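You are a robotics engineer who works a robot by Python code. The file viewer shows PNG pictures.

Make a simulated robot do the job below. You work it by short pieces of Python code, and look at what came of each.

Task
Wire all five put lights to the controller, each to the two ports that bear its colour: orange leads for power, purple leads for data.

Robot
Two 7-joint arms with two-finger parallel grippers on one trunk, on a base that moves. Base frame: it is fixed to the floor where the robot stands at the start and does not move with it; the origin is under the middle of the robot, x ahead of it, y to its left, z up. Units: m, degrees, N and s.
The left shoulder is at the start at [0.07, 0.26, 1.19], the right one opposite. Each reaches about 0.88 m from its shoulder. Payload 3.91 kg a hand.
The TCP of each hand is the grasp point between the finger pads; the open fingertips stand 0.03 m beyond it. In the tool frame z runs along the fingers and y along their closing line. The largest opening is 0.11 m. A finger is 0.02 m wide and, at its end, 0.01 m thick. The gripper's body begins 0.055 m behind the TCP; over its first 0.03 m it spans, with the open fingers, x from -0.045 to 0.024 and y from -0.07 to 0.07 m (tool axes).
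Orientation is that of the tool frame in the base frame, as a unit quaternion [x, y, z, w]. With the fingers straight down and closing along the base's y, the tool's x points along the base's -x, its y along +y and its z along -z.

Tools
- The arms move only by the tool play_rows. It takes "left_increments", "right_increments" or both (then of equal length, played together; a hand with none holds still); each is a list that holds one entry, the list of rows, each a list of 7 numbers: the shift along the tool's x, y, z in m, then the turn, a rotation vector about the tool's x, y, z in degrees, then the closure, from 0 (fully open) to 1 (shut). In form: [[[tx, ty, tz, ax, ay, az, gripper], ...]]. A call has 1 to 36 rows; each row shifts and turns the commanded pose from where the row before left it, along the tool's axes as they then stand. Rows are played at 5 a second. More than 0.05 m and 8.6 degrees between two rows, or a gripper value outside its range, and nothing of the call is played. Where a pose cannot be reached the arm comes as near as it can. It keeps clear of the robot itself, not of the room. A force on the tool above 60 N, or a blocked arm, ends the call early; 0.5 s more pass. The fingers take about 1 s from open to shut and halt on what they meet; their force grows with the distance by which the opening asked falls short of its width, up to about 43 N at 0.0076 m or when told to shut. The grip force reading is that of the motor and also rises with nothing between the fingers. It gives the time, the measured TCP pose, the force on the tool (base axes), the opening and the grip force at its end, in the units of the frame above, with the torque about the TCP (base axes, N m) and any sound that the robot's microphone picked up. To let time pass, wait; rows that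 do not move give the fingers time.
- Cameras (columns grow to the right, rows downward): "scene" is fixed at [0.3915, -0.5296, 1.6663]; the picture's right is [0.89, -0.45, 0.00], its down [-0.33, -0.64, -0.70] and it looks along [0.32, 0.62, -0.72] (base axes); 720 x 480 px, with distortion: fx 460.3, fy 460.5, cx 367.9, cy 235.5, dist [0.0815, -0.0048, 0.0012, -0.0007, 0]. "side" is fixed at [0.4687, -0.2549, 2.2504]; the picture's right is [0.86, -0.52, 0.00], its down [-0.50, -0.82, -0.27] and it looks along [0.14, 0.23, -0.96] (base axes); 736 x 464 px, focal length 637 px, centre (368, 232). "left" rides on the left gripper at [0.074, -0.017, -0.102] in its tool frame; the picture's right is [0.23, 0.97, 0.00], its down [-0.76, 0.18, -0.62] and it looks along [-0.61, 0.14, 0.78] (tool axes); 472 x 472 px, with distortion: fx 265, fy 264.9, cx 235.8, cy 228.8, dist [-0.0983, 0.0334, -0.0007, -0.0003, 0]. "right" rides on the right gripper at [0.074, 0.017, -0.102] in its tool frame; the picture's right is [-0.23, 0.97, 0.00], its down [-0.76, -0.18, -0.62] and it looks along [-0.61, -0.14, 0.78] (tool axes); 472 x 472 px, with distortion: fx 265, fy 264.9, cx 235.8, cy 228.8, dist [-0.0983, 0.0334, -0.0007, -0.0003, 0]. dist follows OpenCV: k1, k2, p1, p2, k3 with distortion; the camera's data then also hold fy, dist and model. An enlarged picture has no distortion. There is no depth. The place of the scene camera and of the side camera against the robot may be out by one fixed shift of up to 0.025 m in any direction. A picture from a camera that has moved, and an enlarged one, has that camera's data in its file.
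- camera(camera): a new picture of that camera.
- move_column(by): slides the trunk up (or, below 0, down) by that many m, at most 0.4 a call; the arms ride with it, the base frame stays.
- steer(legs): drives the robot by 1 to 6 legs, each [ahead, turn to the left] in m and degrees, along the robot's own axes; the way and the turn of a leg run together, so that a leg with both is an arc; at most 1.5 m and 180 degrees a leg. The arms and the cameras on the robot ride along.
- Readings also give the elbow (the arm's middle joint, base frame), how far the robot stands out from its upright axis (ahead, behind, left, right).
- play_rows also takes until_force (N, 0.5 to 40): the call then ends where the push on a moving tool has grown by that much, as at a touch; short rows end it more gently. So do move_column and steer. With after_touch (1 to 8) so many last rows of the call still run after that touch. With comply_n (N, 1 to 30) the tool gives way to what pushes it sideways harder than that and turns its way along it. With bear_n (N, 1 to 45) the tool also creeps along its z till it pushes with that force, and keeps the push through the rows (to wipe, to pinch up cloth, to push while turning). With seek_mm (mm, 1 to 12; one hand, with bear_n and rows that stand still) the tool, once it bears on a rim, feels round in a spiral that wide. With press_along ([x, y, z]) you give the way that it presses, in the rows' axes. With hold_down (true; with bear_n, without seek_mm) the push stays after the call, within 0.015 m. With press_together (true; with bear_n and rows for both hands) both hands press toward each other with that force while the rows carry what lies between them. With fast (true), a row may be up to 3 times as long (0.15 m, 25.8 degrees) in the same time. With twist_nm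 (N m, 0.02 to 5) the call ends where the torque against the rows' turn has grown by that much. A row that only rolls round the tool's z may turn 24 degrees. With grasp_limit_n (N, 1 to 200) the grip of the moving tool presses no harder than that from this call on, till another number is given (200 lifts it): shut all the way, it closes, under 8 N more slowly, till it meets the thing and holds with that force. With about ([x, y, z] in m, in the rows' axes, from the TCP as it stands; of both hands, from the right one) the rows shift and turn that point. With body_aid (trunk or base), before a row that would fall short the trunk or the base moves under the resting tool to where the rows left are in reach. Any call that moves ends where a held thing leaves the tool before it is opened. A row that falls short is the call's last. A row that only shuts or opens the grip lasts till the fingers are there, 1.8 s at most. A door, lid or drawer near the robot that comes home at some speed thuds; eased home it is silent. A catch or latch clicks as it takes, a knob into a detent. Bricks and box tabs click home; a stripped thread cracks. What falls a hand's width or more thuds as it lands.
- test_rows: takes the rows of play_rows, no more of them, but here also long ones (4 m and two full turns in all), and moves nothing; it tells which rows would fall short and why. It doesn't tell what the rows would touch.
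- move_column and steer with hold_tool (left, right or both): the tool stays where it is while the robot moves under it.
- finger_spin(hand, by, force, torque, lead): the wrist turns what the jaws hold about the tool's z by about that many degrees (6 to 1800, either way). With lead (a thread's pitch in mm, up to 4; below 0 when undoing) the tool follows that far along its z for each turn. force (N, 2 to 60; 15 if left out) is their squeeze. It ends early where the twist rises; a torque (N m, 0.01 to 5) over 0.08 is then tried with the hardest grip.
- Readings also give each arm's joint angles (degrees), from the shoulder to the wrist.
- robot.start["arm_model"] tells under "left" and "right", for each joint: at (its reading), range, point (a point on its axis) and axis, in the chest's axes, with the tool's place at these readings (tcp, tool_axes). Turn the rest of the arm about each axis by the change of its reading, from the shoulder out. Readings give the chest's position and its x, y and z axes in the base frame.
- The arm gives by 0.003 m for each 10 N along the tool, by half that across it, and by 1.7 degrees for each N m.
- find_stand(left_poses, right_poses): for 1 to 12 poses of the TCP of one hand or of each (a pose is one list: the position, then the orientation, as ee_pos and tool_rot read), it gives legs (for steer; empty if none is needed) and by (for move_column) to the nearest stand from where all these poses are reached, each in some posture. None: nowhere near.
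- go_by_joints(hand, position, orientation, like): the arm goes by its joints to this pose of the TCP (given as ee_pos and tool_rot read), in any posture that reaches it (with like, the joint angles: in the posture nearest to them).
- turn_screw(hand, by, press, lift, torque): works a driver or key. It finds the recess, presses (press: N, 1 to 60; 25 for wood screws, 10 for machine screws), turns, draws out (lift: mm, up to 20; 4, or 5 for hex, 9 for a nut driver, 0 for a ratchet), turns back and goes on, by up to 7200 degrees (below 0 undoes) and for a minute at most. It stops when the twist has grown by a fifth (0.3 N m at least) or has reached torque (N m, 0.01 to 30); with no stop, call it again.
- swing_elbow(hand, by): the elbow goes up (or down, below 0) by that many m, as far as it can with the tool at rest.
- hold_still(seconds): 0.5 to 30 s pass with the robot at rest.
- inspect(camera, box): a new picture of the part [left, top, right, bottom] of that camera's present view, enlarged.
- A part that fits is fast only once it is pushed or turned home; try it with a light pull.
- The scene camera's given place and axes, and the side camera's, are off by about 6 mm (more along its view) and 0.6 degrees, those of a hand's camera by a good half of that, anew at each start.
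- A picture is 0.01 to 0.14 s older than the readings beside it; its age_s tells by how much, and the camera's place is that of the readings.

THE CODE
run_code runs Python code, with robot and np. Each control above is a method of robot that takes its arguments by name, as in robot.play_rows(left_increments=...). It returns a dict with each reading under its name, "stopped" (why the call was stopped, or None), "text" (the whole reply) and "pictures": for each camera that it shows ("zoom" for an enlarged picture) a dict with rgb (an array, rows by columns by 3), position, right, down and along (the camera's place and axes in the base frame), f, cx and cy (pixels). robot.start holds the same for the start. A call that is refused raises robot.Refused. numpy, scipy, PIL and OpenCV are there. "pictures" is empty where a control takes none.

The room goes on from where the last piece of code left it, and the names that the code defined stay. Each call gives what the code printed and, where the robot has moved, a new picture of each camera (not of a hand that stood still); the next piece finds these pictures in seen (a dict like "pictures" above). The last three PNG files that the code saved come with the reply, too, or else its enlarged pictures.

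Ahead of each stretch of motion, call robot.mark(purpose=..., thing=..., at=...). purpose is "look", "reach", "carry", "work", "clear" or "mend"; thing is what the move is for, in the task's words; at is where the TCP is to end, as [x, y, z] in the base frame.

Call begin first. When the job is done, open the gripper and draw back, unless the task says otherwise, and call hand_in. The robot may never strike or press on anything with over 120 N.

Request:
begin()

```text
The code runs in /workdir/runs/start0.
clock: 0.0
left_ee_pos: [0.5347, 0.3392, 1.2259]
left_tool_rot: [0.0, 1.0, 0.0, 0.001]
left_force: [0.1, -0.6, 0.4]
left_torque: [-0.02, 0.01, 0.0]
left_finger_gap: 0.1101
left_finger_force: 0.0
left_joint angles: [144.2, 25.9, -136.3, 81.9, -83.6, 48.3, 128.5]
left_elbow: [0.294, 0.405, 1.4631]
right_ee_pos: [0.3699, -0.1108, 1.2141]
right_tool_rot: [0.0, 1.0, -0.001, 0.0]
right_force: [0.9, 1.0, -0.3]
right_torque: [0.03, 0.01, -0.02]
right_finger_gap: 0.1102
right_finger_force: 0.2
right_joint angles: [135.5, 19.2, -87.3, 117.7, -83.6, 46.1, -167.6]
right_elbow: [0.3266, -0.3561, 1.4517]
trunk travel left (down, up): [-0.7, 0.24]
robot x, y, heading: [0.0015, 0.0013, 0.0]
stands out: [0.588, 0.284, 0.49, 0.414]
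chest position: [-0.0006, -0.0008, 1.1892]
chest axes: [[1.0, 0.0, -0.0002], [0.0, 1.0, -0.0001], [0.0002, 0.0001, 1.0]]
at 0 s; pictures: scene, right, left, side
```

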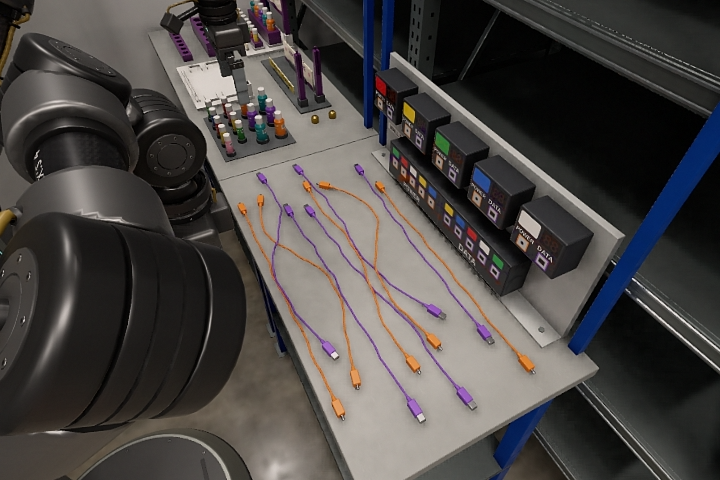

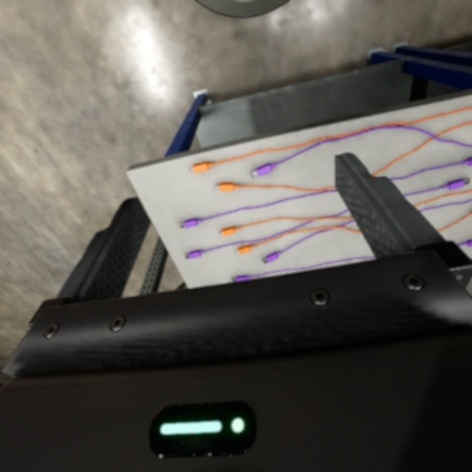

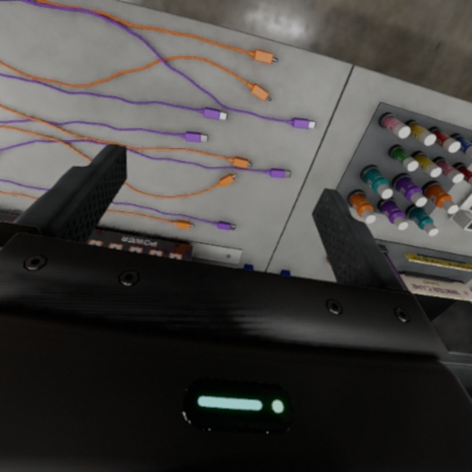

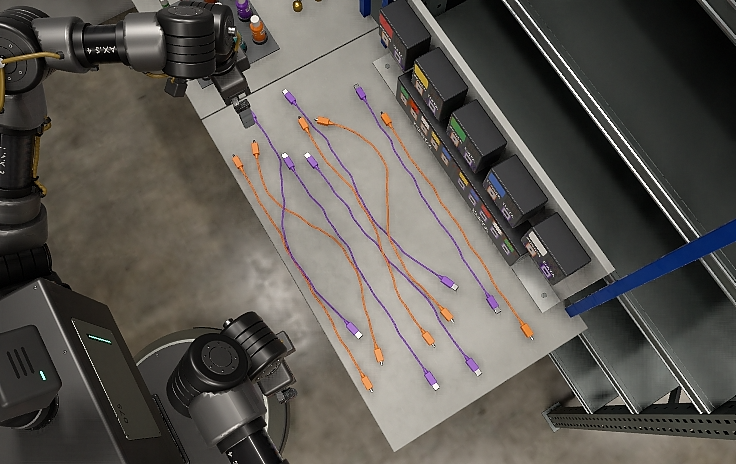

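```python
import json
print({k:(v if k not in('pictures','text') else None) for k,v in robot.start.items()})
for k,p in robot.start['pictures'].items():
    print(k,{a:b for a,b in p.items() if a!='rgb'})
r=robot.inspect(camera='scene',box=[360,60,480,210])
r=robot.inspect(camera='scene',box=[430,150,570,310])
print({a:b for a,b in r['pictures']['zoom'].items() if a!='rgb'}, r['pictures']['zoom']['rgb'].shape)
print(r['text'])
```

```text
{'stopped': None, 'text': None, 'clock': 0.0, 'left_ee_pos': [0.5347, 0.3392, 1.2259], 'left_tool_rot': [0.0, 1.0, 0.0, 0.001], 'left_force': [0.1, -0.6, 0.4], 'left_torque': [-0.02, 0.01, 0.0], 'left_finger_gap': 0.1101, 'left_finger_force': 0.0, 'left_joint angles': [144.2, 25.9, -136.3, 81.9, -83.6, 48.3, 128.5], 'left_elbow': [0.294, 0.405, 1.4631], 'right_ee_pos': [0.3699, -0.1108, 1.2141], 'right_tool_rot': [0.0, 1.0, -0.001, 0.0], 'right_force': [0.9, 1.0, -0.3], 'right_torque': [0.03, 0.01, -0.02], 'right_finger_gap': 0.1102, 'right_finger_force': 0.2, 'right_joint angles': [135.5, 19.2, -87.3, 117.7, -83.6, 46.1, -167.6], 'right_elbow': [0.3266, -0.3561, 1.4517], 'trunk travel left (down, up)': [-0.7, 0.24], 'robot x, y, heading': [0.0015, 0.0013, 0.0], 'stands out': [0.588, 0.284, 0.49, 0.414], 'chest position': [-0.0006, -0.0008, 1.1892], 'chest axes': [[1.0, 0.0, -0.0002], [0.0, 1.0, -0.0001], [0.0002, 0.0001, 1.0]], 'pictures': None, 'arm_model': {'left': {'at': [144.2, 25.94, -136.3, 81.92, -83.65, 48.34, 128.47], 'range': [[-66.0, 170.0], [-23.0, 147.0], [-147.0, 147.0], [2.0, 144.0], [-84.0, 84.0], [-115.0, 115.0], [-172.0, 172.0]], 'point': [[0.0698, 0.1877, 0.0001], [0.0698, 0.2601, 0.0001], [0.1295, 0.3097, 0.0829], [0.2925, 0.4063, 0.2706], [0.4978, 0.2939, 0.2768], [0.5339, 0.3393, 0.2252], [0.5339, 0.3393, 0.1702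]], 'axis': [[0.0, -1.0, -0.0001], [-0.8112, 0.0, 0.5848], [-0.5259, -0.4373, -0.7295], [0.3755, 0.6502, -0.6605], [-0.4134, -0.5204, -0.7472], [-0.7829, 0.6222, -0.0001], [-0.0002, -0.0001, 1.0]], 'slides': [False, False, False, False, False, False, False], 'tcp': [0.5339, 0.3393, 0.0352], 'tool_axes': [[-1.0, 0.0, -0.0002], [0.0, 1.0, 0.0001], [0.0002, 0.0001, -1.0]]}, 'right': {'at': [135.48, 19.22, -87.26, 117.75, -83.65, 46.11, -167.63], 'range': [[-66.0, 170.0], [-23.0, 147.0], [-147.0, 147.0], [2.0, 144.0], [-84.0, 84.0], [-115.0, 115.0], [-172.0, 172.0]], 'point': [[0.0698, -0.1879, 0.0001], [0.0698, -0.2602, 0.0001], [0.1449, -0.2976, 0.0765], [0.3264, -0.3556, 0.2632], [0.3162, -0.1217, 0.2679], [0.3708, -0.1098, 0.2141], [0.3708, -0.1097, 0.1591]], 'axis': [[0.0, -1.0, -0.0001], [0.7132, 0.0, -0.701], [0.6619, -0.3293, 0.6734], [-0.7234, -0.0452, 0.6889], [0.6772, 0.1476, 0.7208], [-0.2135, 0.9769, 0.0005], [0.0001, 0.0005, -1.0]], 'slides': [False, False, False, False, False, False, False], 'tcp': [0.3708, -0.1097, 0.0241], 'tool_axes': [[-1.0, 0.0007, -0.0001], [0.0007, 1.0, 0.0005], [0.0001, 0.0005, -1.0]]}}}
scene {'position': array([ 0.3915, -0.5296,  1.6663]), 'right': array([ 0.8912, -0.4535,  0.    ]), 'down': array([-0.3253, -0.6392, -0.6968]), 'along': array([ 0.316 ,  0.6211, -0.7172]), 'f': 460.3, 'cx': 367.9, 'cy': 235.5, 'fy': 460.5, 'dist': array([ 0.0815, -0.0048,  0.0012, -0.0007,  0.    ]), 'model': 'radial', 'age_s': 0.066}
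right {'position': array([ 0.2968, -0.0914,  1.3172]), 'right': array([0.2272, 0.9739, 0.    ]), 'down': array([ 0.7616, -0.1778,  0.6233]), 'along': array([ 0.6069, -0.1415, -0.782 ]), 'f': 265.0, 'cx': 235.8, 'cy': 228.8, 'fy': 264.9, 'dist': array([-0.0983,  0.0334, -0.0007, -0.0003,  0.    ]), 'model': 'radial', 'age_s': 0.044}
left {'position': array([0.4612, 0.3227, 1.3272]), 'right': array([-2.276e-01,  9.737e-01,  3.000e-04]), 'down': array([0.7614, 0.1777, 0.6235]), 'along': array([ 0.6071,  0.1421, -0.7818]), 'f': 265.0, 'cx': 235.8, 'cy': 228.8, 'fy': 264.9, 'dist': array([-0.0983,  0.0334, -0.0007, -0.0003,  0.    ]), 'model': 'radial', 'age_s': 0.032}
side {'position': array([ 0.4687, -0.2549,  2.2504]), 'right': array([ 0.8568, -0.5157,  0.    ]), 'down': array([-0.4962, -0.8244, -0.2721]), 'along': array([ 0.1403,  0.2331, -0.9623]), 'f': 637.4, 'cx': 368.0, 'cy': 232.0, 'age_s': 0.112}
{'position': array([ 0.3915, -0.5296,  1.6663]), 'right': array([ 0.8912, -0.4535,  0.    ]), 'down': array([-0.3253, -0.6392, -0.6968]), 'along': array([ 0.316 ,  0.6211, -0.7172]), 'f': 1392.3, 'cx': -35.0, 'cy': 257.6, 'age_s': 0.066} (482, 720, 3)
3.02 times; it has an f, cx and cy of its own
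at 0 s; pictures: 002_zoom.png, 003_zoom.png
```

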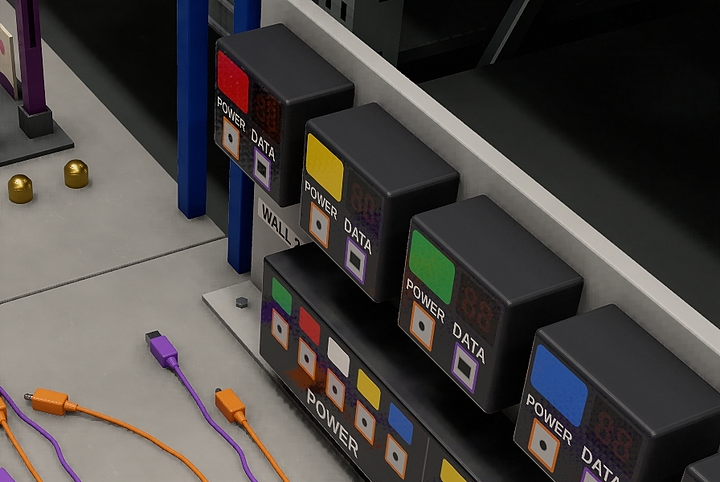

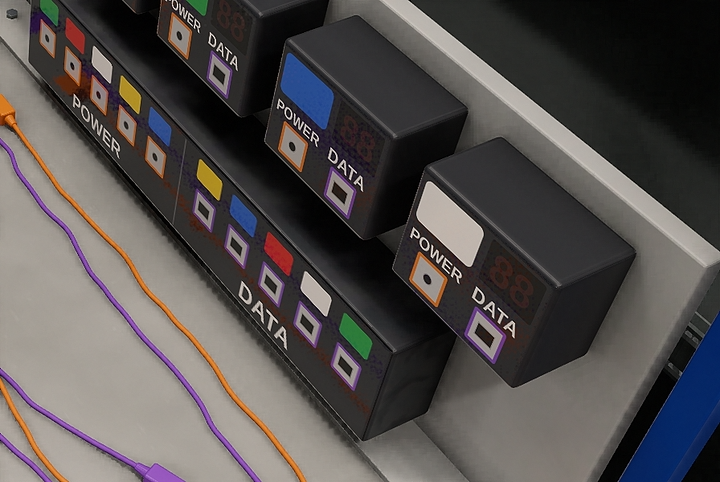

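```python
from PIL import Image
Z={}
def zoom(cam,box,name=None):
    r=robot.inspect(camera=cam,box=box); p=r['pictures']['zoom']
    if name: Z[name]=p
    return p
zoom('scene',[310,320,430,430],'a');zoom('scene',[410,295,545,415],'b');zoom('scene',[230,155,395,230],'c')
```

```text
at 0 s; pictures: 004_zoom.png, 005_zoom.png, 006_zoom.png
```

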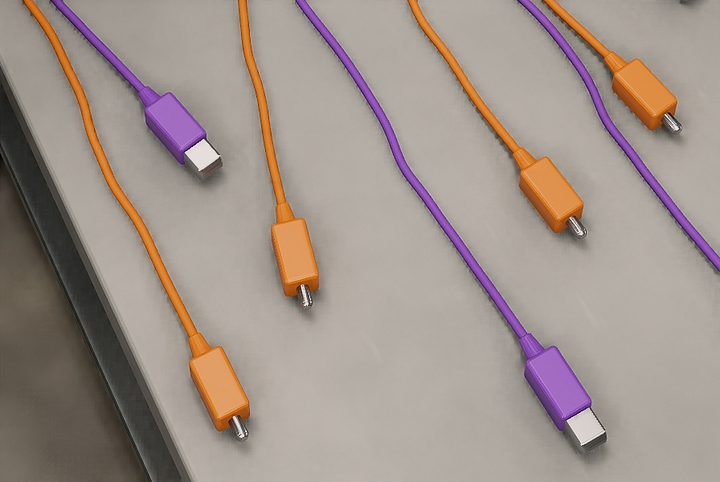

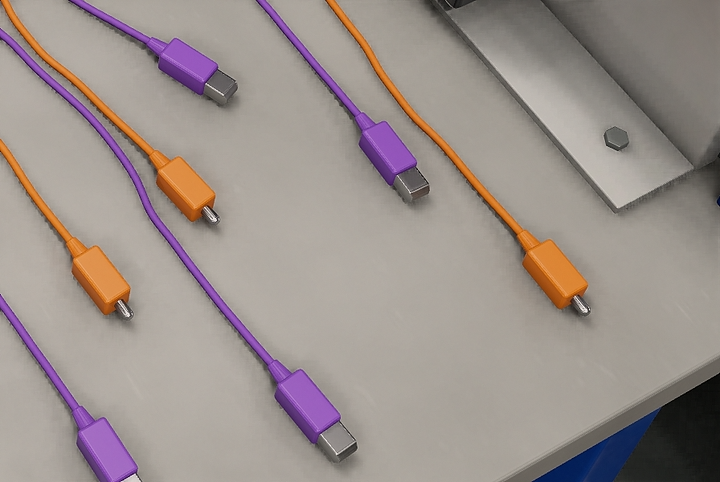

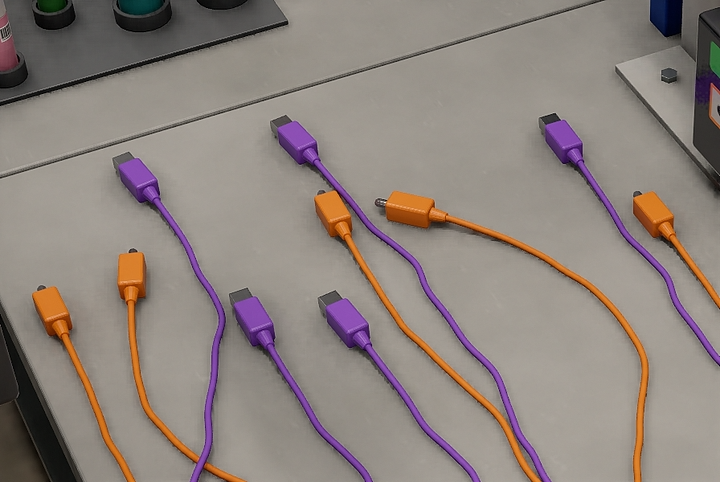

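```python
zoom('scene',[450,210,570,290],'d');zoom('scene',[380,130,500,210],'e');zoom('scene',[365,65,485,145],'f')
```

```text
at 0 s; pictures: 007_zoom.png, 008_zoom.png, 009_zoom.png
```

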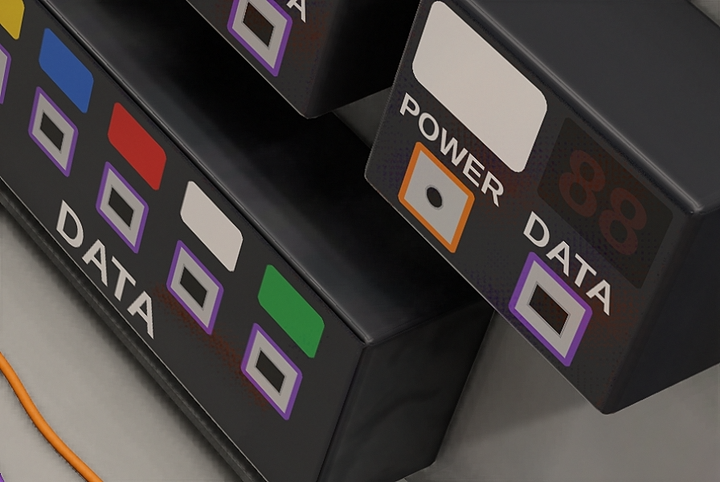

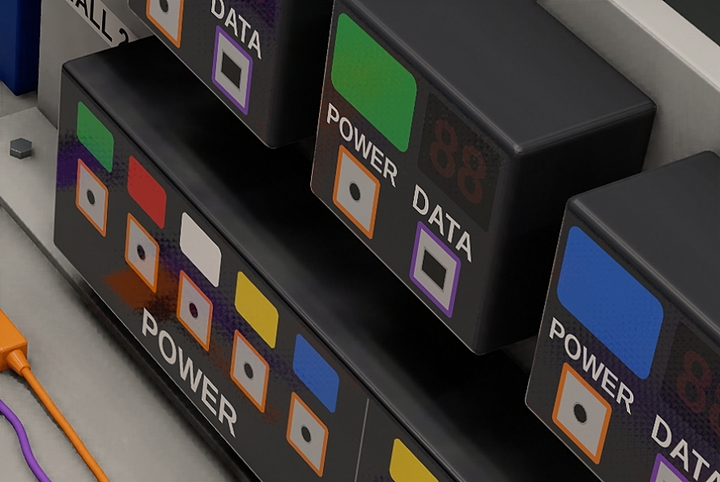

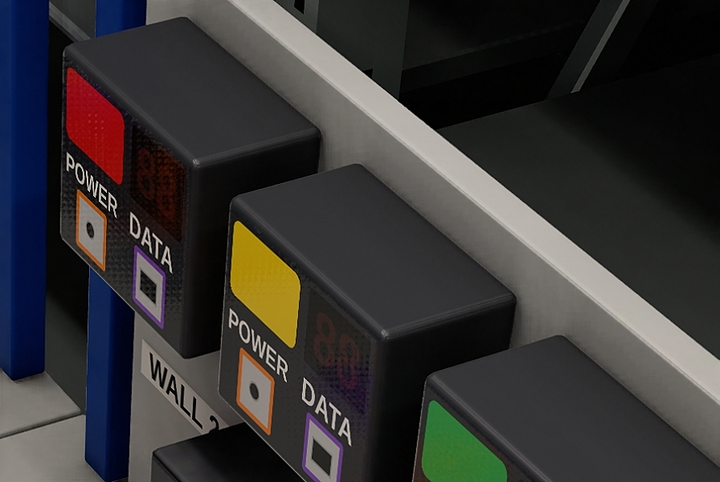

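```python
zoom('side',[215,75,415,200],'g');zoom('side',[330,265,550,405],'h');zoom('side',[230,160,480,320],'i')
```

```text
at 0 s; pictures: 010_zoom.png, 011_zoom.png, 012_zoom.png
```

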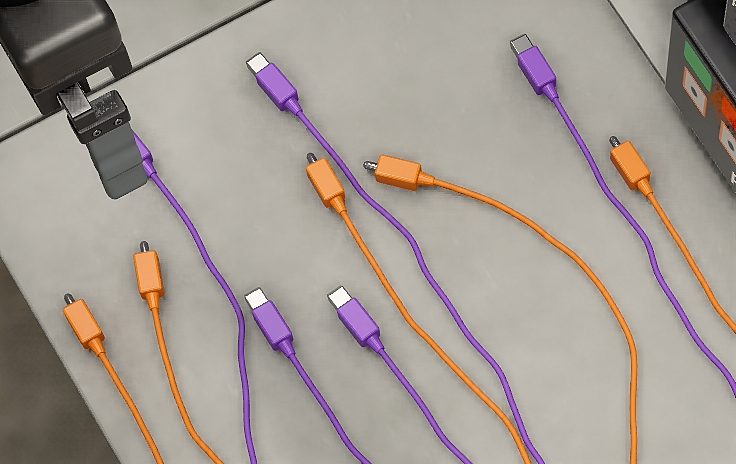

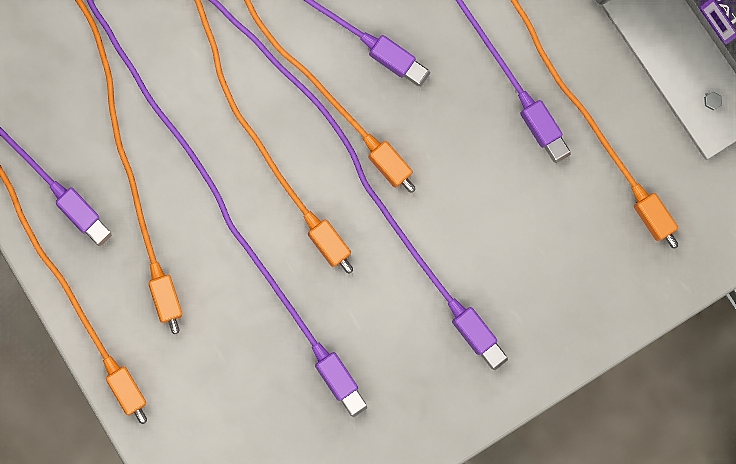

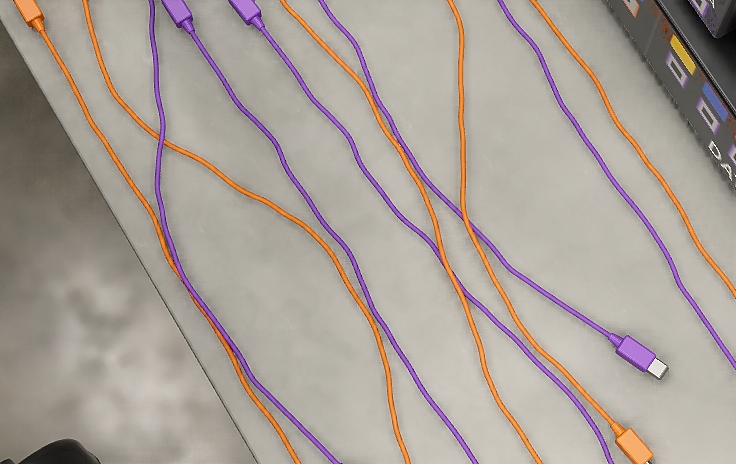

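```python
zoom('left',[180,30,340,190],'l1');zoom('left',[130,140,310,290],'l2');zoom('right',[120,140,290,300],'r1')
for k in ['l1','l2','r1']: print(k,Z[k]['rgb'].shape,Z[k]['f'],Z[k]['cx'],Z[k]['cy'])
```

```text
l1 (472, 472, 3) 728.3 164.6 578.9
l2 (472, 472, 3) 680.0 278.1 272.5
r1 (472, 472, 3) 718.7 322.6 260.5
at 0 s; pictures: 013_zoom.png, 014_zoom.png, 015_zoom.png
```

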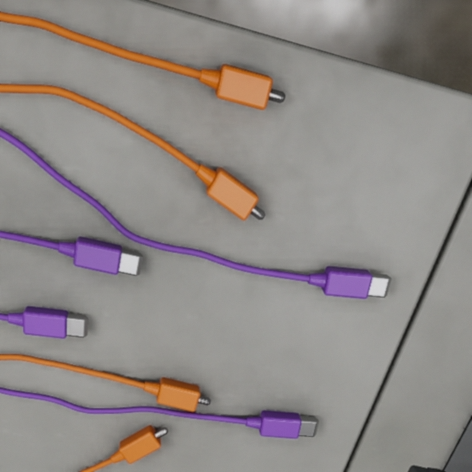

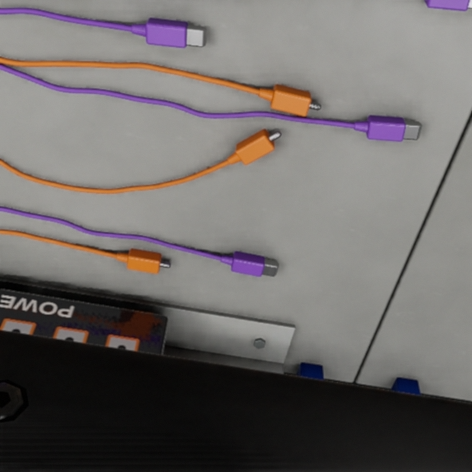

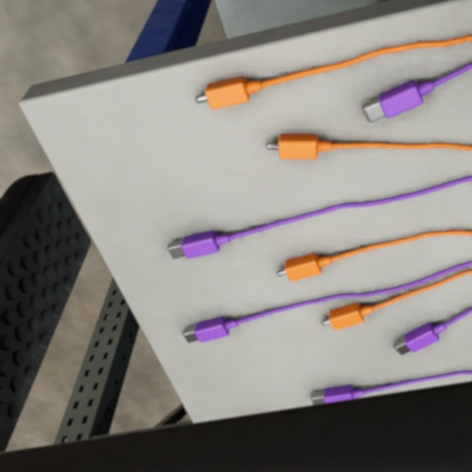

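```python
import cv2
from scipy.optimize import least_squares
from scipy.spatial.transform import Rotation as Rot
np.set_printoptions(precision=4,suppress=True,linewidth=150)
obs={
'O1L':dict(c=(52,309),g=(83,322),l1=(244,87)),
'O2L':dict(c=(132,275),g=(147,271),l1=(233,193)),
'P1L':dict(c=(136,178),l1=(348,282)),
'P2L':dict(c=(254,319),g=(271,325),l1=(98,255)),
'P3L':dict(c=(346,322),g=(359,321),l1=(46,322),l2=(166,33)),
'O3L':dict(c=(333,213),g=(325,181),l1=(179,394),l2=(291,100)),
'P4L':dict(c=(297,141),g=(276,85),l1=(280,424),l2=(387,128)),
'O4L':dict(c=(410,209),g=(398,172),l1=(139,443),l2=(255,146)),
'P5L':dict(c=(563,141),g=(536,70),l2=(248,264)),
'O5L':dict(c=(653,213),g=(630,164),l2=(144,261)),
'O1R':dict(a=(219,388),h=(126,390),r1=(227,93)),
'P1R':dict(a=(175,127),h=(78,208),r1=(401,99)),
'O2R':dict(a=(295,256),h=(165,297),r1=(298,146)),
'P2R':dict(a=(558,386),h=(337,375),r1=(200,244)),
'O3R':dict(a=(551,194),h=(329,242),r1=(302,266),b=(101,280)),
'P3R':dict(b=(307,405),h=(475,329),r1=(210,328)),
'O4R':dict(a=(645,93),b=(185,188),h=(390,164),r1=(345,315)),
'P4R':dict(b=(188,65),h=(393,55),r1=(421,337)),
'P5R':dict(b=(388,151),h=(542,122)),
'O5R':dict(b=(555,272),h=(656,217)),
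}
camof={**{k:'scene' for k in 'abcdef'},**{k:'side' for k in 'ghi'},'l1':'left','l2':'left','r1':'right'}
def Rc(p):
    M=np.array([p['right'],p['down'],p['along']],float).T
    U,_,V=np.linalg.svd(M); return U@V
def proj(p,X,corr=None):
    R=Rc(p); c=np.array(p['position'],float)
    if corr is not None:
        c=c+corr[0]; R=Rot.from_rotvec(corr[1]).as_matrix()@R
    q=(np.atleast_2d(X)-c)@R
    x=q[:,0]/q[:,2]; y=q[:,1]/q[:,2]
    if 'dist' in p and p['dist'] is not None:
        k1,k2,p1,p2,k3=p['dist']; r2=x*x+y*y; s=1+k1*r2+k2*r2*r2+k3*r2**3
        x,y=x*s+2*p1*x*y+p2*(r2+2*x*x), y*s+p1*(r2+2*y*y)+2*p2*x*y
    return np.squeeze(np.c_[p['f']*x+p['cx'],p.get('fy',p['f'])*y+p['cy']])
def ray(p,uv,corr=None):
    R=Rc(p); c=np.array(p['position'],float)
    if corr is not None:
        c=c+corr[0]; R=Rot.from_rotvec(corr[1]).as_matrix()@R
    if 'dist' in p and p['dist'] is not None:
        K=np.array([[p['f'],0,p['cx']],[0,p.get('fy',p['f']),p['cy']],[0,0,1]])
        x,y=cv2.undistortPointsIter(np.array([[uv]],float),K,np.array(p['dist'],float),None,None,(3,30,1e-9))[0,0]
    else: x=(uv[0]-p['cx'])/p['f']; y=(uv[1]-p['cy'])/p['f']
    d=R@np.array([x,y,1.]); return c,d/np.linalg.norm(d)
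def tri(rs):
    A=np.zeros((3,3));b=np.zeros(3)
    for c,d in rs:
        M=np.eye(3)-np.outer(d,d);A+=M;b+=M@c
    return np.linalg.solve(A,b)
names=list(obs)
X0=np.array([tri([ray(Z[k],uv) for k,uv in obs[n].items()]) for n in names])
cams=['scene','side','left','right']
def unpack(v):
    sh=v[:3]; C={}
    for i,c in enumerate(cams):
        C[c]=(v[3+6*i:6+6*i]+(sh if i<2 else 0), v[6+6*i:9+6*i])
    return C,v[27],v[28:].reshape(-1,2)
def res(v):
    C,z,XY=unpack(v); r=[]
    for n,xy in zip(names,XY):
        for k,uv in obs[n].items(): r+=list((proj(Z[k],[xy[0],xy[1],z],C[camof[k]])-uv)/1.0)
    r+=list(v[:3]/0.012)
    for i in range(4):
        s=1 if i<2 else 0.55
        r+=list(v[3+6*i:6+6*i]/(0.004*s))+list(v[6+6*i:9+6*i]/(np.radians(0.35)*s))
    return np.array(r)
v0=np.r_[np.zeros(27),X0[:,2].mean(),X0[:,:2].ravel()]
s=least_squares(res,v0); C,zp,XY=unpack(s.x)
print(X0[:,2],np.sqrt(np.mean(s.fun**2)),zp)
for c in cams: print(c,C[c][0],np.degrees(C[c][1]))
for n,xy in zip(names,XY): print(n,xy)
cov=np.linalg.inv(s.jac.T@s.jac); print(np.sqrt(np.diag(cov))[27:32])
```

```text
[0.8899 0.887  0.893  0.8838 0.879  0.8783 0.8794 0.8759 0.8742 0.8738 0.8739 0.8716 0.8716 0.8706 0.8731 0.8691 0.8729 0.8677 0.8984 0.903 ] 0.5230620110038733 0.8599321383002758
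scene [-0.0102 -0.0095 -0.0072] [-0.2993  0.1929 -0.0626]
side [-0.0085 -0.0055 -0.0161] [ 0.0888 -0.1441  0.322 ]
left [0.0006 0.0016 0.0016] [ 0.1252 -0.0698 -0.1726]
right [-0.0003 -0.0013 -0.0012] [-0.0781  0.0064  0.1147]
O1L [0.4892 0.3753]
O2L [0.5398 0.3841]
P1L [0.5709 0.468 ]
P2L [0.5904 0.3134]
P3L [0.6381 0.2874]
O3L [0.667  0.3823]
P4L [0.6728 0.4578]
O4L [0.7101 0.3638]
P5L [0.8234 0.3813]
O5L [0.841  0.2927]
O1R [ 0.4926 -0.2058]
P1R [ 0.5239 -0.0911]
O2R [ 0.5437 -0.1689]
P2R [ 0.6123 -0.2662]
O3R [ 0.6527 -0.1932]
P3R [ 0.7029 -0.2874]
O4R [ 0.7142 -0.1701]
P4R [ 0.7543 -0.1101]
P5R [ 0.8143 -0.1979]
O5R [ 0.8437 -0.2868]
[0.0035 0.0021 0.0025 0.0022 0.0026]
at 0 s; pictures: none, as the robot has not moved
```

```python
zoom('side',[360,15,500,135],'j');zoom('side',[420,110,560,230],'k');zoom('side',[470,200,610,320],'m')
camof.update(j='side',k='side',m='side')
```

```text
at 0 s; pictures: 016_zoom.png, 017_zoom.png, 018_zoom.png
```

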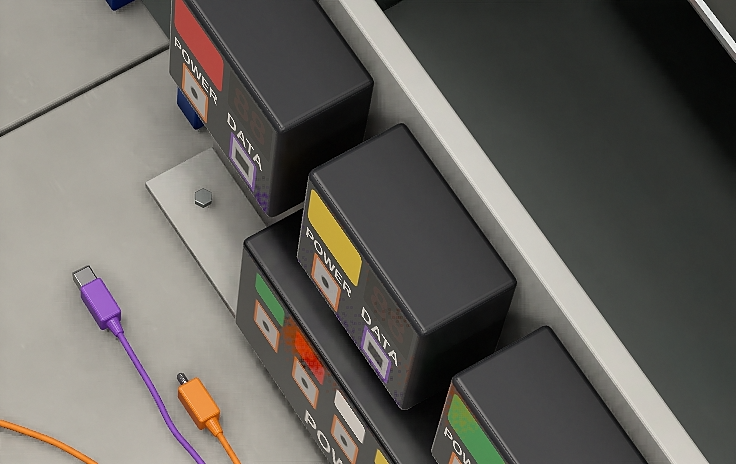

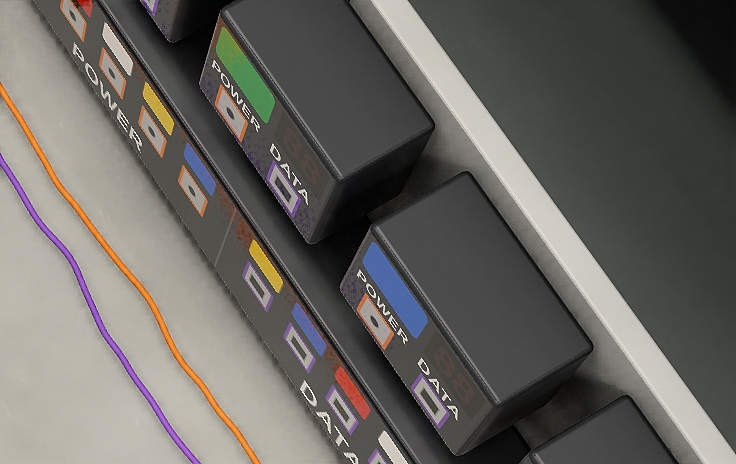

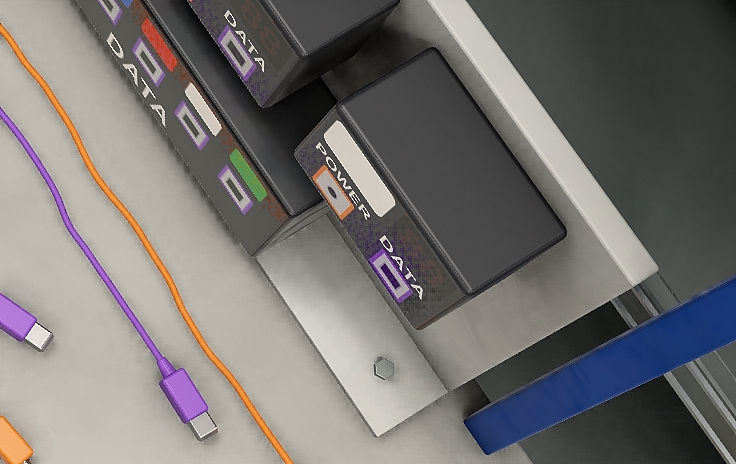

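```python
pobs={
'LP_red':dict(f=(90,230),j=(195,92)),
'LD_red':dict(f=(148,286),j=(243,163)),
'LP_yellow':dict(f=(254,391),j=(326,280)),
'LD_yellow':dict(f=(322,457),e=(231,70),j=(376,352)),
'LP_green':dict(e=(355,192),k=(231,112)),
'LD_green':dict(e=(434,269),k=(283,188)),
'LP_blue':dict(e=(580,413),k=(375,322)),
'LD_blue':dict(d=(257,25),k=(431,402),m=(237,54)),
'LP_white':dict(d=(434,196),m=(332,192)),
'LD_white':dict(d=(548,308),m=(390,276)),
'CP_green':dict(e=(90,197),j=(266,325)),
'CP_red':dict(e=(140,253),j=(304,382),k=(75,16)),
'CP_white':dict(e=(193,310),j=(344,441),k=(112,73)),
'CP_yellow':dict(e=(248,370),k=(152,131)),
'CP_blue':dict(e=(306,434),k=(193,191)),
'CD_yellow':dict(k=(258,287)),
'CD_blue':dict(d=(52,132),k=(299,349)),
'CD_red':dict(d=(120,206),k=(342,411),m=(149,61)),
'CD_white':dict(d=(193,286),m=(191,125)),
'CD_green':dict(d=(270,371),m=(235,190)),
}
P0={}
for n,o in pobs.items():
    if len(o)>1:
        P0[n]=tri([ray(Z[k],uv,C[camof[k]]) for k,uv in o.items()])
        print(n,P0[n],[np.round(proj(Z[k],P0[n],C[camof[k]])-uv,1) for k,uv in o.items()])
def onz(k,uv,z):
    c,d=ray(Z[k],uv,C[camof[k]]); return c+d*(z-c[2])/d[2]
# base plate corners
print(tri([ray(Z['b'],(617,211),C['scene']),ray(Z['m'],(377,436),C['side'])]))
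print(tri([ray(Z['c'],(615,66),C['scene']),ray(Z['j'],(146,183),C['side'])]))
print('white top corner',tri([ray(Z['d'],(717,210),C['scene']),ray(Z['m'],(470,291),C['side'])]))
print('ctrl top corner',tri([ray(Z['d'],(364,344),C['scene']),ray(Z['m'],(292,217),C['side'])]))
print('white bottom corner',tri([ray(Z['d'],(607,413),C['scene']),ray(Z['m'],(419,329),C['side'])]))
print('green top corner',tri([ray(Z['e'],(516,152),C['scene']),ray(Z['k'],(338,180),C['side'])]))
sp=robot.start['pictures']
print('table corners',[ (lambda c,d:c+d*(0.853-c[2])/d[2])(*ray(sp['side'],uv,C['side'])) for uv in [(394,450),(587,326),(200,119),(375,27)]])
```

```text
LP_red [0.8826 0.3765 1.05  ] [array([ 1. , -0.1]), array([-0.8,  0.1])]
LD_red [0.8817 0.3248 1.0518] [array([ 1. , -0.1]), array([-0.8,  0.1])]
LP_yellow [0.8838 0.2432 1.0492] [array([ 1.3, -0.1]), array([-0.9,  0.1])]
LD_yellow [0.8843 0.1939 1.0489] [array([0.5, 0.1]), array([ 0.9, -0.2]), array([-1. ,  0.1])]
LP_green [0.8842 0.1085 1.0492] [array([ 0.9, -0.1]), array([-0.6,  0. ])]
LD_green [0.8842 0.0588 1.0496] [array([ 0.6, -0. ]), array([-0.4,  0. ])]
LP_blue [ 0.8837 -0.0266  1.0505] [array([ 1.3, -0. ]), array([-0.8, -0. ])]
LD_blue [ 0.8842 -0.0763  1.0502] [array([ 3.2, -0. ]), array([-1.3, -0.1]), array([-0.7, -0.1])]
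LP_white [ 0.8843 -0.16    1.0506] [array([0.9, 0. ]), array([-0.5, -0.1])]
LD_white [ 0.8844 -0.2095  1.0507] [array([1.1, 0.1]), array([-0.6, -0.1])]
CP_green [0.8823 0.2886 0.9258] [array([ 0.7, -0.1]), array([-0.5,  0.1])]
CP_red [0.8825 0.2452 0.9259] [array([ 1.8, -0.1]), array([0.9, 0.8]), array([-2.1, -0.6])]
CP_white [0.8822 0.2021 0.9267] [array([ 0.7, -0.1]), array([-0.3, -0.3]), array([-0.3,  0.3])]
CP_yellow [0.8827 0.1599 0.9264] [array([ 0.7, -0. ]), array([-0.5,  0. ])]
CP_blue [0.8828 0.1167 0.9265] [array([ 1. , -0.1]), array([-0.7,  0. ])]
CD_blue [0.8826 0.006  0.9271] [array([ 0.5, -0. ]), array([-0.3, -0. ])]
CD_red [ 0.8834 -0.0361  0.9273] [array([ 2., -0.]), array([-0.4, -1. ]), array([-0.8,  1. ])]
CD_white [ 0.8835 -0.0783  0.9269] [array([0.7, 0. ]), array([-0.4, -0. ])]
CD_green [ 0.8835 -0.1214  0.9271] [array([0.8, 0. ]), array([-0.5, -0. ])]
[ 0.8958 -0.2729  0.8537]
[0.8913 0.44   0.8573]
white top corner [ 0.8898 -0.2387  1.118 ]
ctrl top corner [ 0.8852 -0.1536  0.9746]
white bottom corner [ 0.8877 -0.238   1.0323]
green top corner [0.8854 0.0301 1.1177]
table corners [array([ 0.4715, -0.3497,  0.853 ]), array([ 0.9628, -0.346 ,  0.853 ]), array([0.4631, 0.521 , 0.853 ]), array([0.9486, 0.5237, 0.853 ])]
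at 0 s; pictures: none, as the robot has not moved
```

```python
zoom('scene',[170,0,290,110],'s1');zoom('side',[130,0,290,140],'s2');zoom('side',[90,290,330,464],'s3')
```

```text
at 0 s; pictures: 019_zoom.png, 020_zoom.png, 021_zoom.png
```

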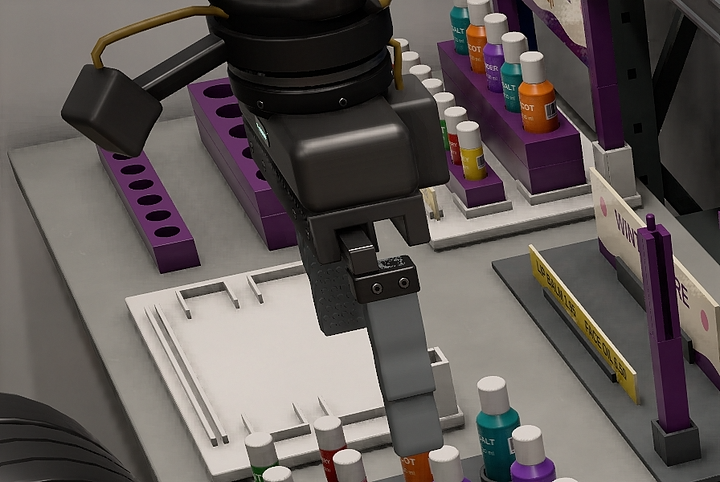

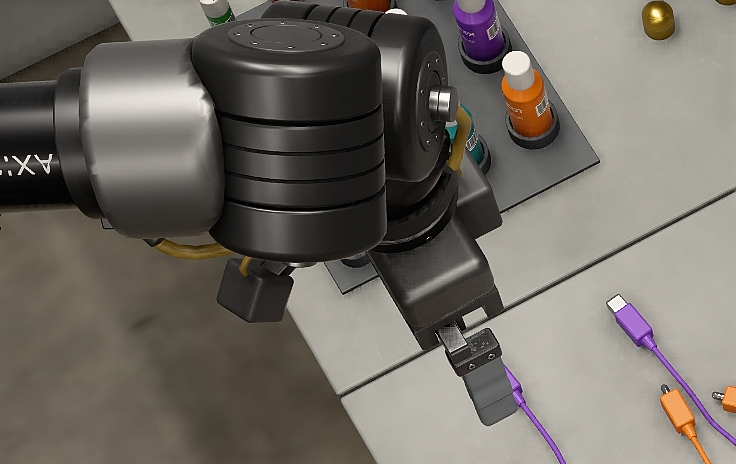

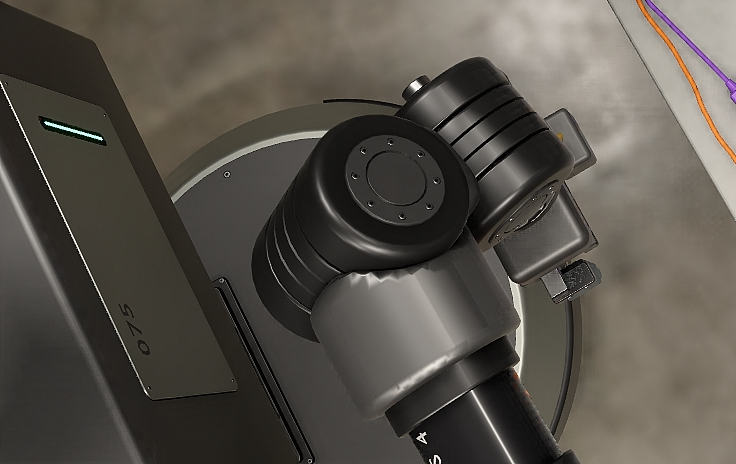

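```python
zoom('scene',[380,350,500,430],'t1');zoom('scene',[300,335,420,425],'t2');zoom('right',[150,40,472,200],'t3')
```

```text
at 0 s; pictures: 022_zoom.png, 023_zoom.png, 024_zoom.png
```

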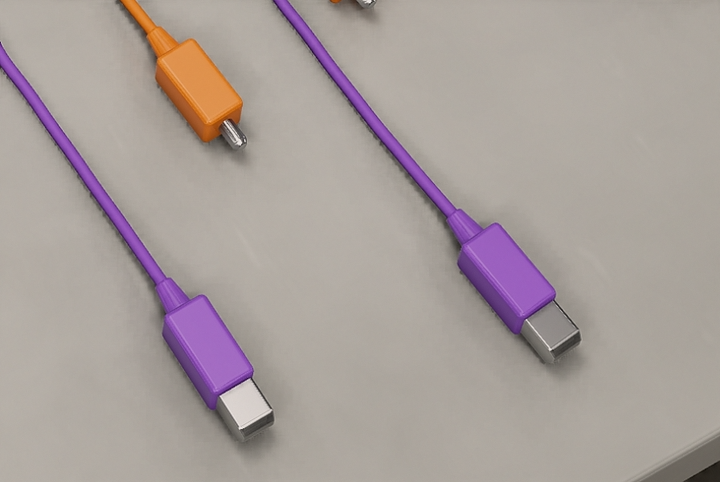

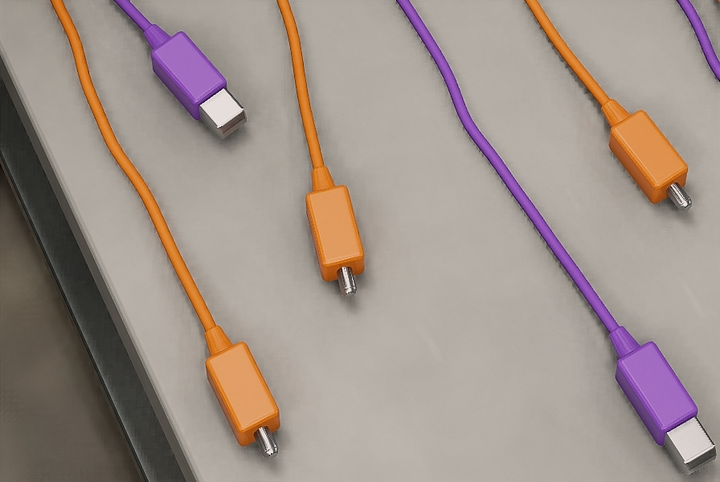

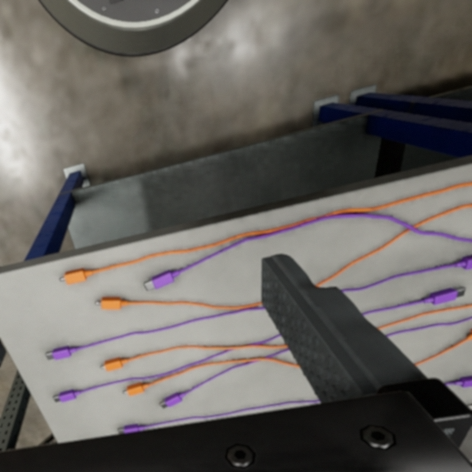

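```python
camof.update(t1='scene',t2='scene',t3='right',s1='scene',s2='side',s3='side')
q=[onz('t1',uv,0.866) for uv in [(163,318),(205,295),(254,368),(212,394)]]
print([np.linalg.norm(q[i]-q[(i+1)%4]) for i in range(4)])
q=[onz('t1',uv,0.864) for uv in [(217,398),(252,379),(272,411),(238,431)]]
print([np.linalg.norm(q[i]-q[(i+1)%4]) for i in range(4)])
q=[onz('t2',uv,0.866) for uv in [(306,194),(347,185),(364,253),(320,263)]]
print([np.linalg.norm(q[i]-q[(i+1)%4]) for i in range(4)])
print('pin',np.linalg.norm(onz('t2',(344,267),0.86)-onz('t2',(349,294),0.86)),np.linalg.norm(onz('t2',(338,280),0.86)-onz('t2',(355,278),0.86)))
print('leg foot',onz('t3',(75,170),0.0),onz('t3',(326,103),0.0),'base edge',onz('t3',(135,56),0.05),onz('s3',(583,330),0.1))
# gripper body corners
for a,b in [((287,152),(398,292)),((410,125),(478,252)),((305,218),(416,329)),((417,193),(496,290))]:
    print(tri([ray(Z['s1'],a,C['scene']),ray(Z['s2'],b,C['side'])])-np.array(robot.start['left_ee_pos']))
AM=robot.start['arm_model']
def fk_all(h,q):
    m=AM[h]; T=np.eye(4); pts=[];axs=[]
    for i in range(7):
        p=np.array(m['point'][i]);a=np.array(m['axis'][i]);a=a/np.linalg.norm(a)
        pts.append(T[:3,:3]@p+T[:3,3]);axs.append(T[:3,:3]@a)
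        R=cv2.Rodrigues(a*np.radians(q[i]-m['at'][i]))[0];Ti=np.eye(4);Ti[:3,:3]=R;Ti[:3,3]=p-R@p;T=T@Ti
    return T[:3,:3]@np.array(m['tcp'])+T[:3,3],T[:3,:3]@np.array(m['tool_axes']).T,np.array(pts),np.array(axs)
for h in ['left','right']:
    p,R,pts,axs=fk_all(h,[0,0,0,2,0,0,0]);print(h,p,R,pts,axs,sep='\n')
for e in [2,10,20,30,40,60,90]:
    p,R,pts,axs=fk_all('left',[0,0,0,e,0,0,0]);print(e,np.linalg.norm(pts[5]-pts[1]))
```

```text
[np.float64(0.014556652062715015), np.float64(0.025285139142182375), np.float64(0.014777416284738418), np.float64(0.025871089869123412)]
[np.float64(0.01188378340379559), np.float64(0.010564355672089963), np.float64(0.011694747030774992), np.float64(0.010893159462547966)]
[np.float64(0.01428361931649355), np.float64(0.025413880972808455), np.float64(0.01504838777621), np.float64(0.025467607757309694)]
pin 0.009696370025413011 0.005714406477074239
leg foot [ 0.5056 -0.3052  0.    ] [0.5021 0.4734 0.    ] base edge [ 0.2714 -0.0568  0.05  ] [ 0.2491 -0.1339  0.1   ]
[-0.0234 -0.0494  0.0943]
[ 0.0221 -0.0521  0.0968]
[-0.0238 -0.0584  0.072 ]
[ 0.0202 -0.0608  0.0739]
left
[ 0.0874  0.2601 -0.8788]
[[-0.9994 -0.0001  0.035 ]
 [-0.0001  1.      0.    ]
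 [-0.035   0.     -0.9994]]
[[ 0.0698  0.1877  0.0001]
 [ 0.0698  0.2601  0.0001]
 [ 0.0698  0.2601 -0.1134]
 [ 0.1009  0.26   -0.3783]
 [ 0.078   0.2601 -0.6113]
 [ 0.0808  0.2601 -0.6889]
 [ 0.0827  0.2601 -0.7438]]
[[ 0.     -1.     -0.0001]
 [ 1.      0.0001  0.0002]
 [-0.0002 -0.      1.    ]
 [ 0.     -1.     -0.    ]
 [ 0.9994  0.0001  0.035 ]
 [ 0.     -1.     -0.0001]
 [-0.035  -0.      0.9994]]
right
[ 0.0874 -0.2603 -0.8788]
[[-0.9994 -0.0001  0.035 ]
 [-0.0001  1.      0.    ]
 [-0.035   0.     -0.9994]]
[[ 0.0698 -0.1879  0.0001]
 [ 0.0698 -0.2602  0.0001]
 [ 0.0698 -0.2602 -0.1134]
 [ 0.1009 -0.2602 -0.3783]
 [ 0.078  -0.2602 -0.6114]
 [ 0.0808 -0.2601 -0.6889]
 [ 0.0827 -0.2602 -0.7439]]
[[ 0.     -1.     -0.0001]
 [-1.     -0.0001 -0.0002]
 [ 0.0002  0.0001 -1.    ]
 [-0.     -1.     -0.    ]
 [-0.9994  0.     -0.035 ]
 [ 0.     -1.      0.    ]
 [ 0.035   0.     -0.9994]]
2 0.6890708241469239
10 0.6909065049982351
20 0.6885145916444999
30 0.6809348416644285
40 0.668226712511338
60 0.6278647407268201
90 0.532641759951976
at 0 s; pictures: none, as the robot has not moved
```

```python
tips={'O1L':('g',(67,296),(100,353)),'O2L':('g',(144,243),(154,307)),'P1L':('l1',(386,287),(311,279)),'P2L':('g',(253,291),(292,355)),'P3L':('g',(335,290),(381,350)),
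'O3L':('g',(310,154),(343,211)),'P4L':('g',(254,57),(299,113)),'O4L':('g',(364,165),(434,182)),'P5L':('g',(518,37),(555,99)),'O5L':('g',(613,137),(649,194)),
'O1R':('h',(143,421),(108,359)),'P1R':('h',(105,239),(54,184)),'O2R':('h',(176,332),(156,263)),'P2R':('h',(359,410),(317,345)),'O3R':('h',(350,271),(309,214)),
'P3R':('h',(501,364),(453,300)),'O4R':('h',(412,190),(367,138)),'P4R':('h',(425,77),(364,36)),'P5R':('h',(564,157),(523,93)),'O5R':('h',(675,246),(637,187))}
PL={}
for n,xy in zip(names,XY):
    k,a,b=tips[n]; d=onz(k,a,0.86)-onz(k,b,0.86); PL[n]=(np.r_[xy,0.86],np.degrees(np.arctan2(d[1],d[0])))
    print(n,PL[n],np.linalg.norm(d).round(4))
def Rz(a): return Rot.from_euler('z',a,degrees=True).as_matrix()
def toolR(psi,th):
    a=np.array([np.cos(np.radians(psi)),np.sin(np.radians(psi)),0]);u=np.array([0,0,1.]);t=np.radians(th)
    z=np.sin(t)*a-np.cos(t)*u;x=-np.cos(t)*a-np.sin(t)*u
    return np.array([x,np.cross(z,x),z]).T
def ik(h,p,R,q0,stand,it=80,qn=None):
    bx,by,hd,cz=stand; Rb=Rz(hd); pl=Rb.T@(p-np.array([bx,by,cz])); Rl=Rb.T@R
    lo,hi=np.array(AM[h]['range']).T; q=np.array(q0,float)
    for i in range(it):
        pp,RR,pts,axs=fk_all(h,q)
        e=np.r_[pl-pp,0.3*cv2.Rodrigues(Rl@RR.T)[0].ravel()]
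        J=np.r_[np.cross(axs,pp-pts).T,0.3*axs.T]
        Ji=J.T@np.linalg.inv(J@J.T+1e-4*np.eye(6))
        dq=Ji@e
        if qn is not None and i<it-20: dq+=(np.eye(7)-Ji@J)@np.radians(qn-q)*0.1
        m=np.abs(dq).max()
        if m>0.3: dq*=0.3/m
        q=np.clip(q+np.degrees(dq),lo,hi)
        if qn is None and np.linalg.norm(e)<1e-4: break
    return q,np.linalg.norm(e),pts@Rb.T+np.array([bx,by,cz])
qn=np.array([50,35,-20,60,0,-50,0.])
def tcp_for(c,psi,th): # TCP for plug centre c
    R=toolR(psi,th); t=np.radians(th)
    tip=c+np.array([0,0,-0.0055+0.01*np.sin(t)])
    return tip-0.03*R[:,2],R
def survey(h,stand):
    T={n:tcp_for(*PL[n],30 if n!='O5R' else 0) for n in PL}
    for n in ['CP_green','CP_blue','CD_blue','CD_green','LP_red','LP_green','LD_blue','LD_white']: T[n]=tcp_for(P0[n]-[0.015,0,0],0,30)
    T['LPred0']=tcp_for(P0['LP_red']-[0.015,0,0],0,0)
    for n,(p,R) in T.items():
        q,e,pts=ik(h,p,R,qn,stand,qn=qn); print(n,np.round(q),'ERR %.3f'%e if e>0.002 else '',pts[3].round(2))
survey('left',(0.16,0,-45,1.30))
```

```text
O1L (array([0.4892, 0.3753, 0.86  ]), np.float64(90.05402951169002)) 0.0448
O2L (array([0.5398, 0.3841, 0.86  ]), np.float64(70.20815601633346)) 0.0445
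P1L (array([0.5709, 0.468 , 0.86  ]), np.float64(97.15541778057084)) 0.0477
P2L (array([0.5904, 0.3134, 0.86  ]), np.float64(90.31507339618224)) 0.0504
P3L (array([0.6381, 0.2874, 0.86  ]), np.float64(95.70895364526959)) 0.0504
O3L (array([0.667 , 0.3823, 0.86  ]), np.float64(88.42117239279048)) 0.0456
P4L (array([0.6728, 0.4578, 0.86  ]), np.float64(96.51144793426587)) 0.0504
O4L (array([0.7101, 0.3638, 0.86  ]), np.float64(134.50418735492258)) 0.0466
P5L (array([0.8234, 0.3813, 0.86  ]), np.float64(87.70888517716779)) 0.0508
O5L (array([0.841 , 0.2927, 0.86  ]), np.float64(88.91598895230445)) 0.0461
O1R (array([ 0.4926, -0.2058,  0.86  ]), np.float64(-90.60832953052098)) 0.0443
P1R (array([ 0.5239, -0.0911,  0.86  ]), np.float64(-77.58698069947442)) 0.0487
O2R (array([ 0.5437, -0.1689,  0.86  ]), np.float64(-104.58621596451344)) 0.0454
P2R (array([ 0.6123, -0.2662,  0.86  ]), np.float64(-88.29755232002101)) 0.0477
O3R (array([ 0.6527, -0.1932,  0.86  ]), np.float64(-85.7793712473481)) 0.0446
P3R (array([ 0.7029, -0.2874,  0.86  ]), np.float64(-84.99684316206636)) 0.0494
O4R (array([ 0.7142, -0.1701,  0.86  ]), np.float64(-81.05115635977091)) 0.0442
P4R (array([ 0.7543, -0.1101,  0.86  ]), np.float64(-65.70459065420751)) 0.0481
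P5R (array([ 0.8143, -0.1979,  0.86  ]), np.float64(-90.52535608317213)) 0.049
O5R (array([ 0.8437, -0.2868,  0.86  ]), np.float64(-90.67665687781562)) 0.044
O1L [-66.  62. -28. 142.  75. -94. 126.] ERR 0.008 [0.51 0.48 1.2 ]
O2L [-63.  14.  25. 139.  32. -91.  80.]  [0.24 0.43 1.11]
P1L [ -44.   10.   50.  123.   33. -107.   70.]  [0.28 0.37 1.02]
P2L [ -47.   31.   15.  135.   30. -115.  111.] ERR 0.021 [0.39 0.43 1.06]
P3L [ -33.   29.   19.  129.   22. -115.  112.] ERR 0.070 [0.42 0.38 1.01]
O3L [ -37.   24.   36.  122.   26. -113.   84.]  [0.38 0.39 1.02]
P4L [ -36.   24.   45.  111.   35. -111.   71.]  [0.39 0.39 1.02]
O4L [ -17.   31.   40.  101.   20. -115.  117.] ERR 0.113 [0.49 0.33 0.99]
P5L [ -16.   41.   24.   92.   47. -111.   63.]  [0.54 0.35 1.02]
O5L [  -7.   43.   10.   93.   41. -115.   79.] ERR 0.014 [0.58 0.32 1.03]
O1R [-11.  -8. -20. 130.  29. -96. -58.]  [0.32 0.12 0.93]
P1R [-16.  15. -33. 142.  65. -92. -61.]  [0.4  0.25 0.94]
O2R [  -5.  -17.    3.  127.   31. -111.  -93.]  [0.32 0.06 0.94]
P2R [  7. -23.  11. 112.   2. -97. -59.] ERR 0.003 [ 0.35 -0.02  0.96]
O3R [   9.  -22.   22.  117.   12. -103.  -76.]  [ 0.36 -0.02  0.95]
P3R [ 21. -21.  26.  98. -15. -95. -49.]  [ 0.42 -0.06  0.98]
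O4R [  17.  -21.   34.  112.    7. -103.  -76.]  [ 0.4  -0.04  0.96]
P4R [  16.  -18.   39.  115.   11. -101.  -70.]  [ 0.41 -0.02  0.95]
P5R [ 37.  39. -27.  79. -74. -26.  50.]  [0.7  0.15 1.08]
O5R [ 50.   3.   5.  43. -25. -94. -26.]  [ 0.63 -0.07  1.08]
CP_green [  15.   12.   69.  113.   15. -103.  -41.]  [0.54 0.14 0.95]
CP_blue [   3.   17.   29.  118.   21. -101.   -3.]  [0.51 0.19 0.94]
CD_blue [   8.   26.    3.  114.   23. -103.   21.]  [0.57 0.19 0.97]
CD_green [  24.   26.  -19.  102.   24. -103.   36.]  [0.62 0.12 1.  ]
LP_red [  21.   31.   79.  112.    5. -115.  -42.] ERR 0.040 [0.63 0.2  1.01]
LP_green [  15.   27.   28.  126.   15. -115.    3.] ERR 0.055 [0.6  0.19 0.99]
LD_blue [  30.   28.   -7.  115.   14. -115.   32.] ERR 0.046 [0.65 0.12 1.02]
LD_white [  45.   21.  -26.   96.   17. -115.   42.] ERR 0.013 [0.67 0.03 1.06]
LPred0 [  19.   45.   64.   91.    0. -115.  -27.] ERR 0.147 [0.66 0.27 1.07]
at 0 s; pictures: none, as the robot has not moved
```

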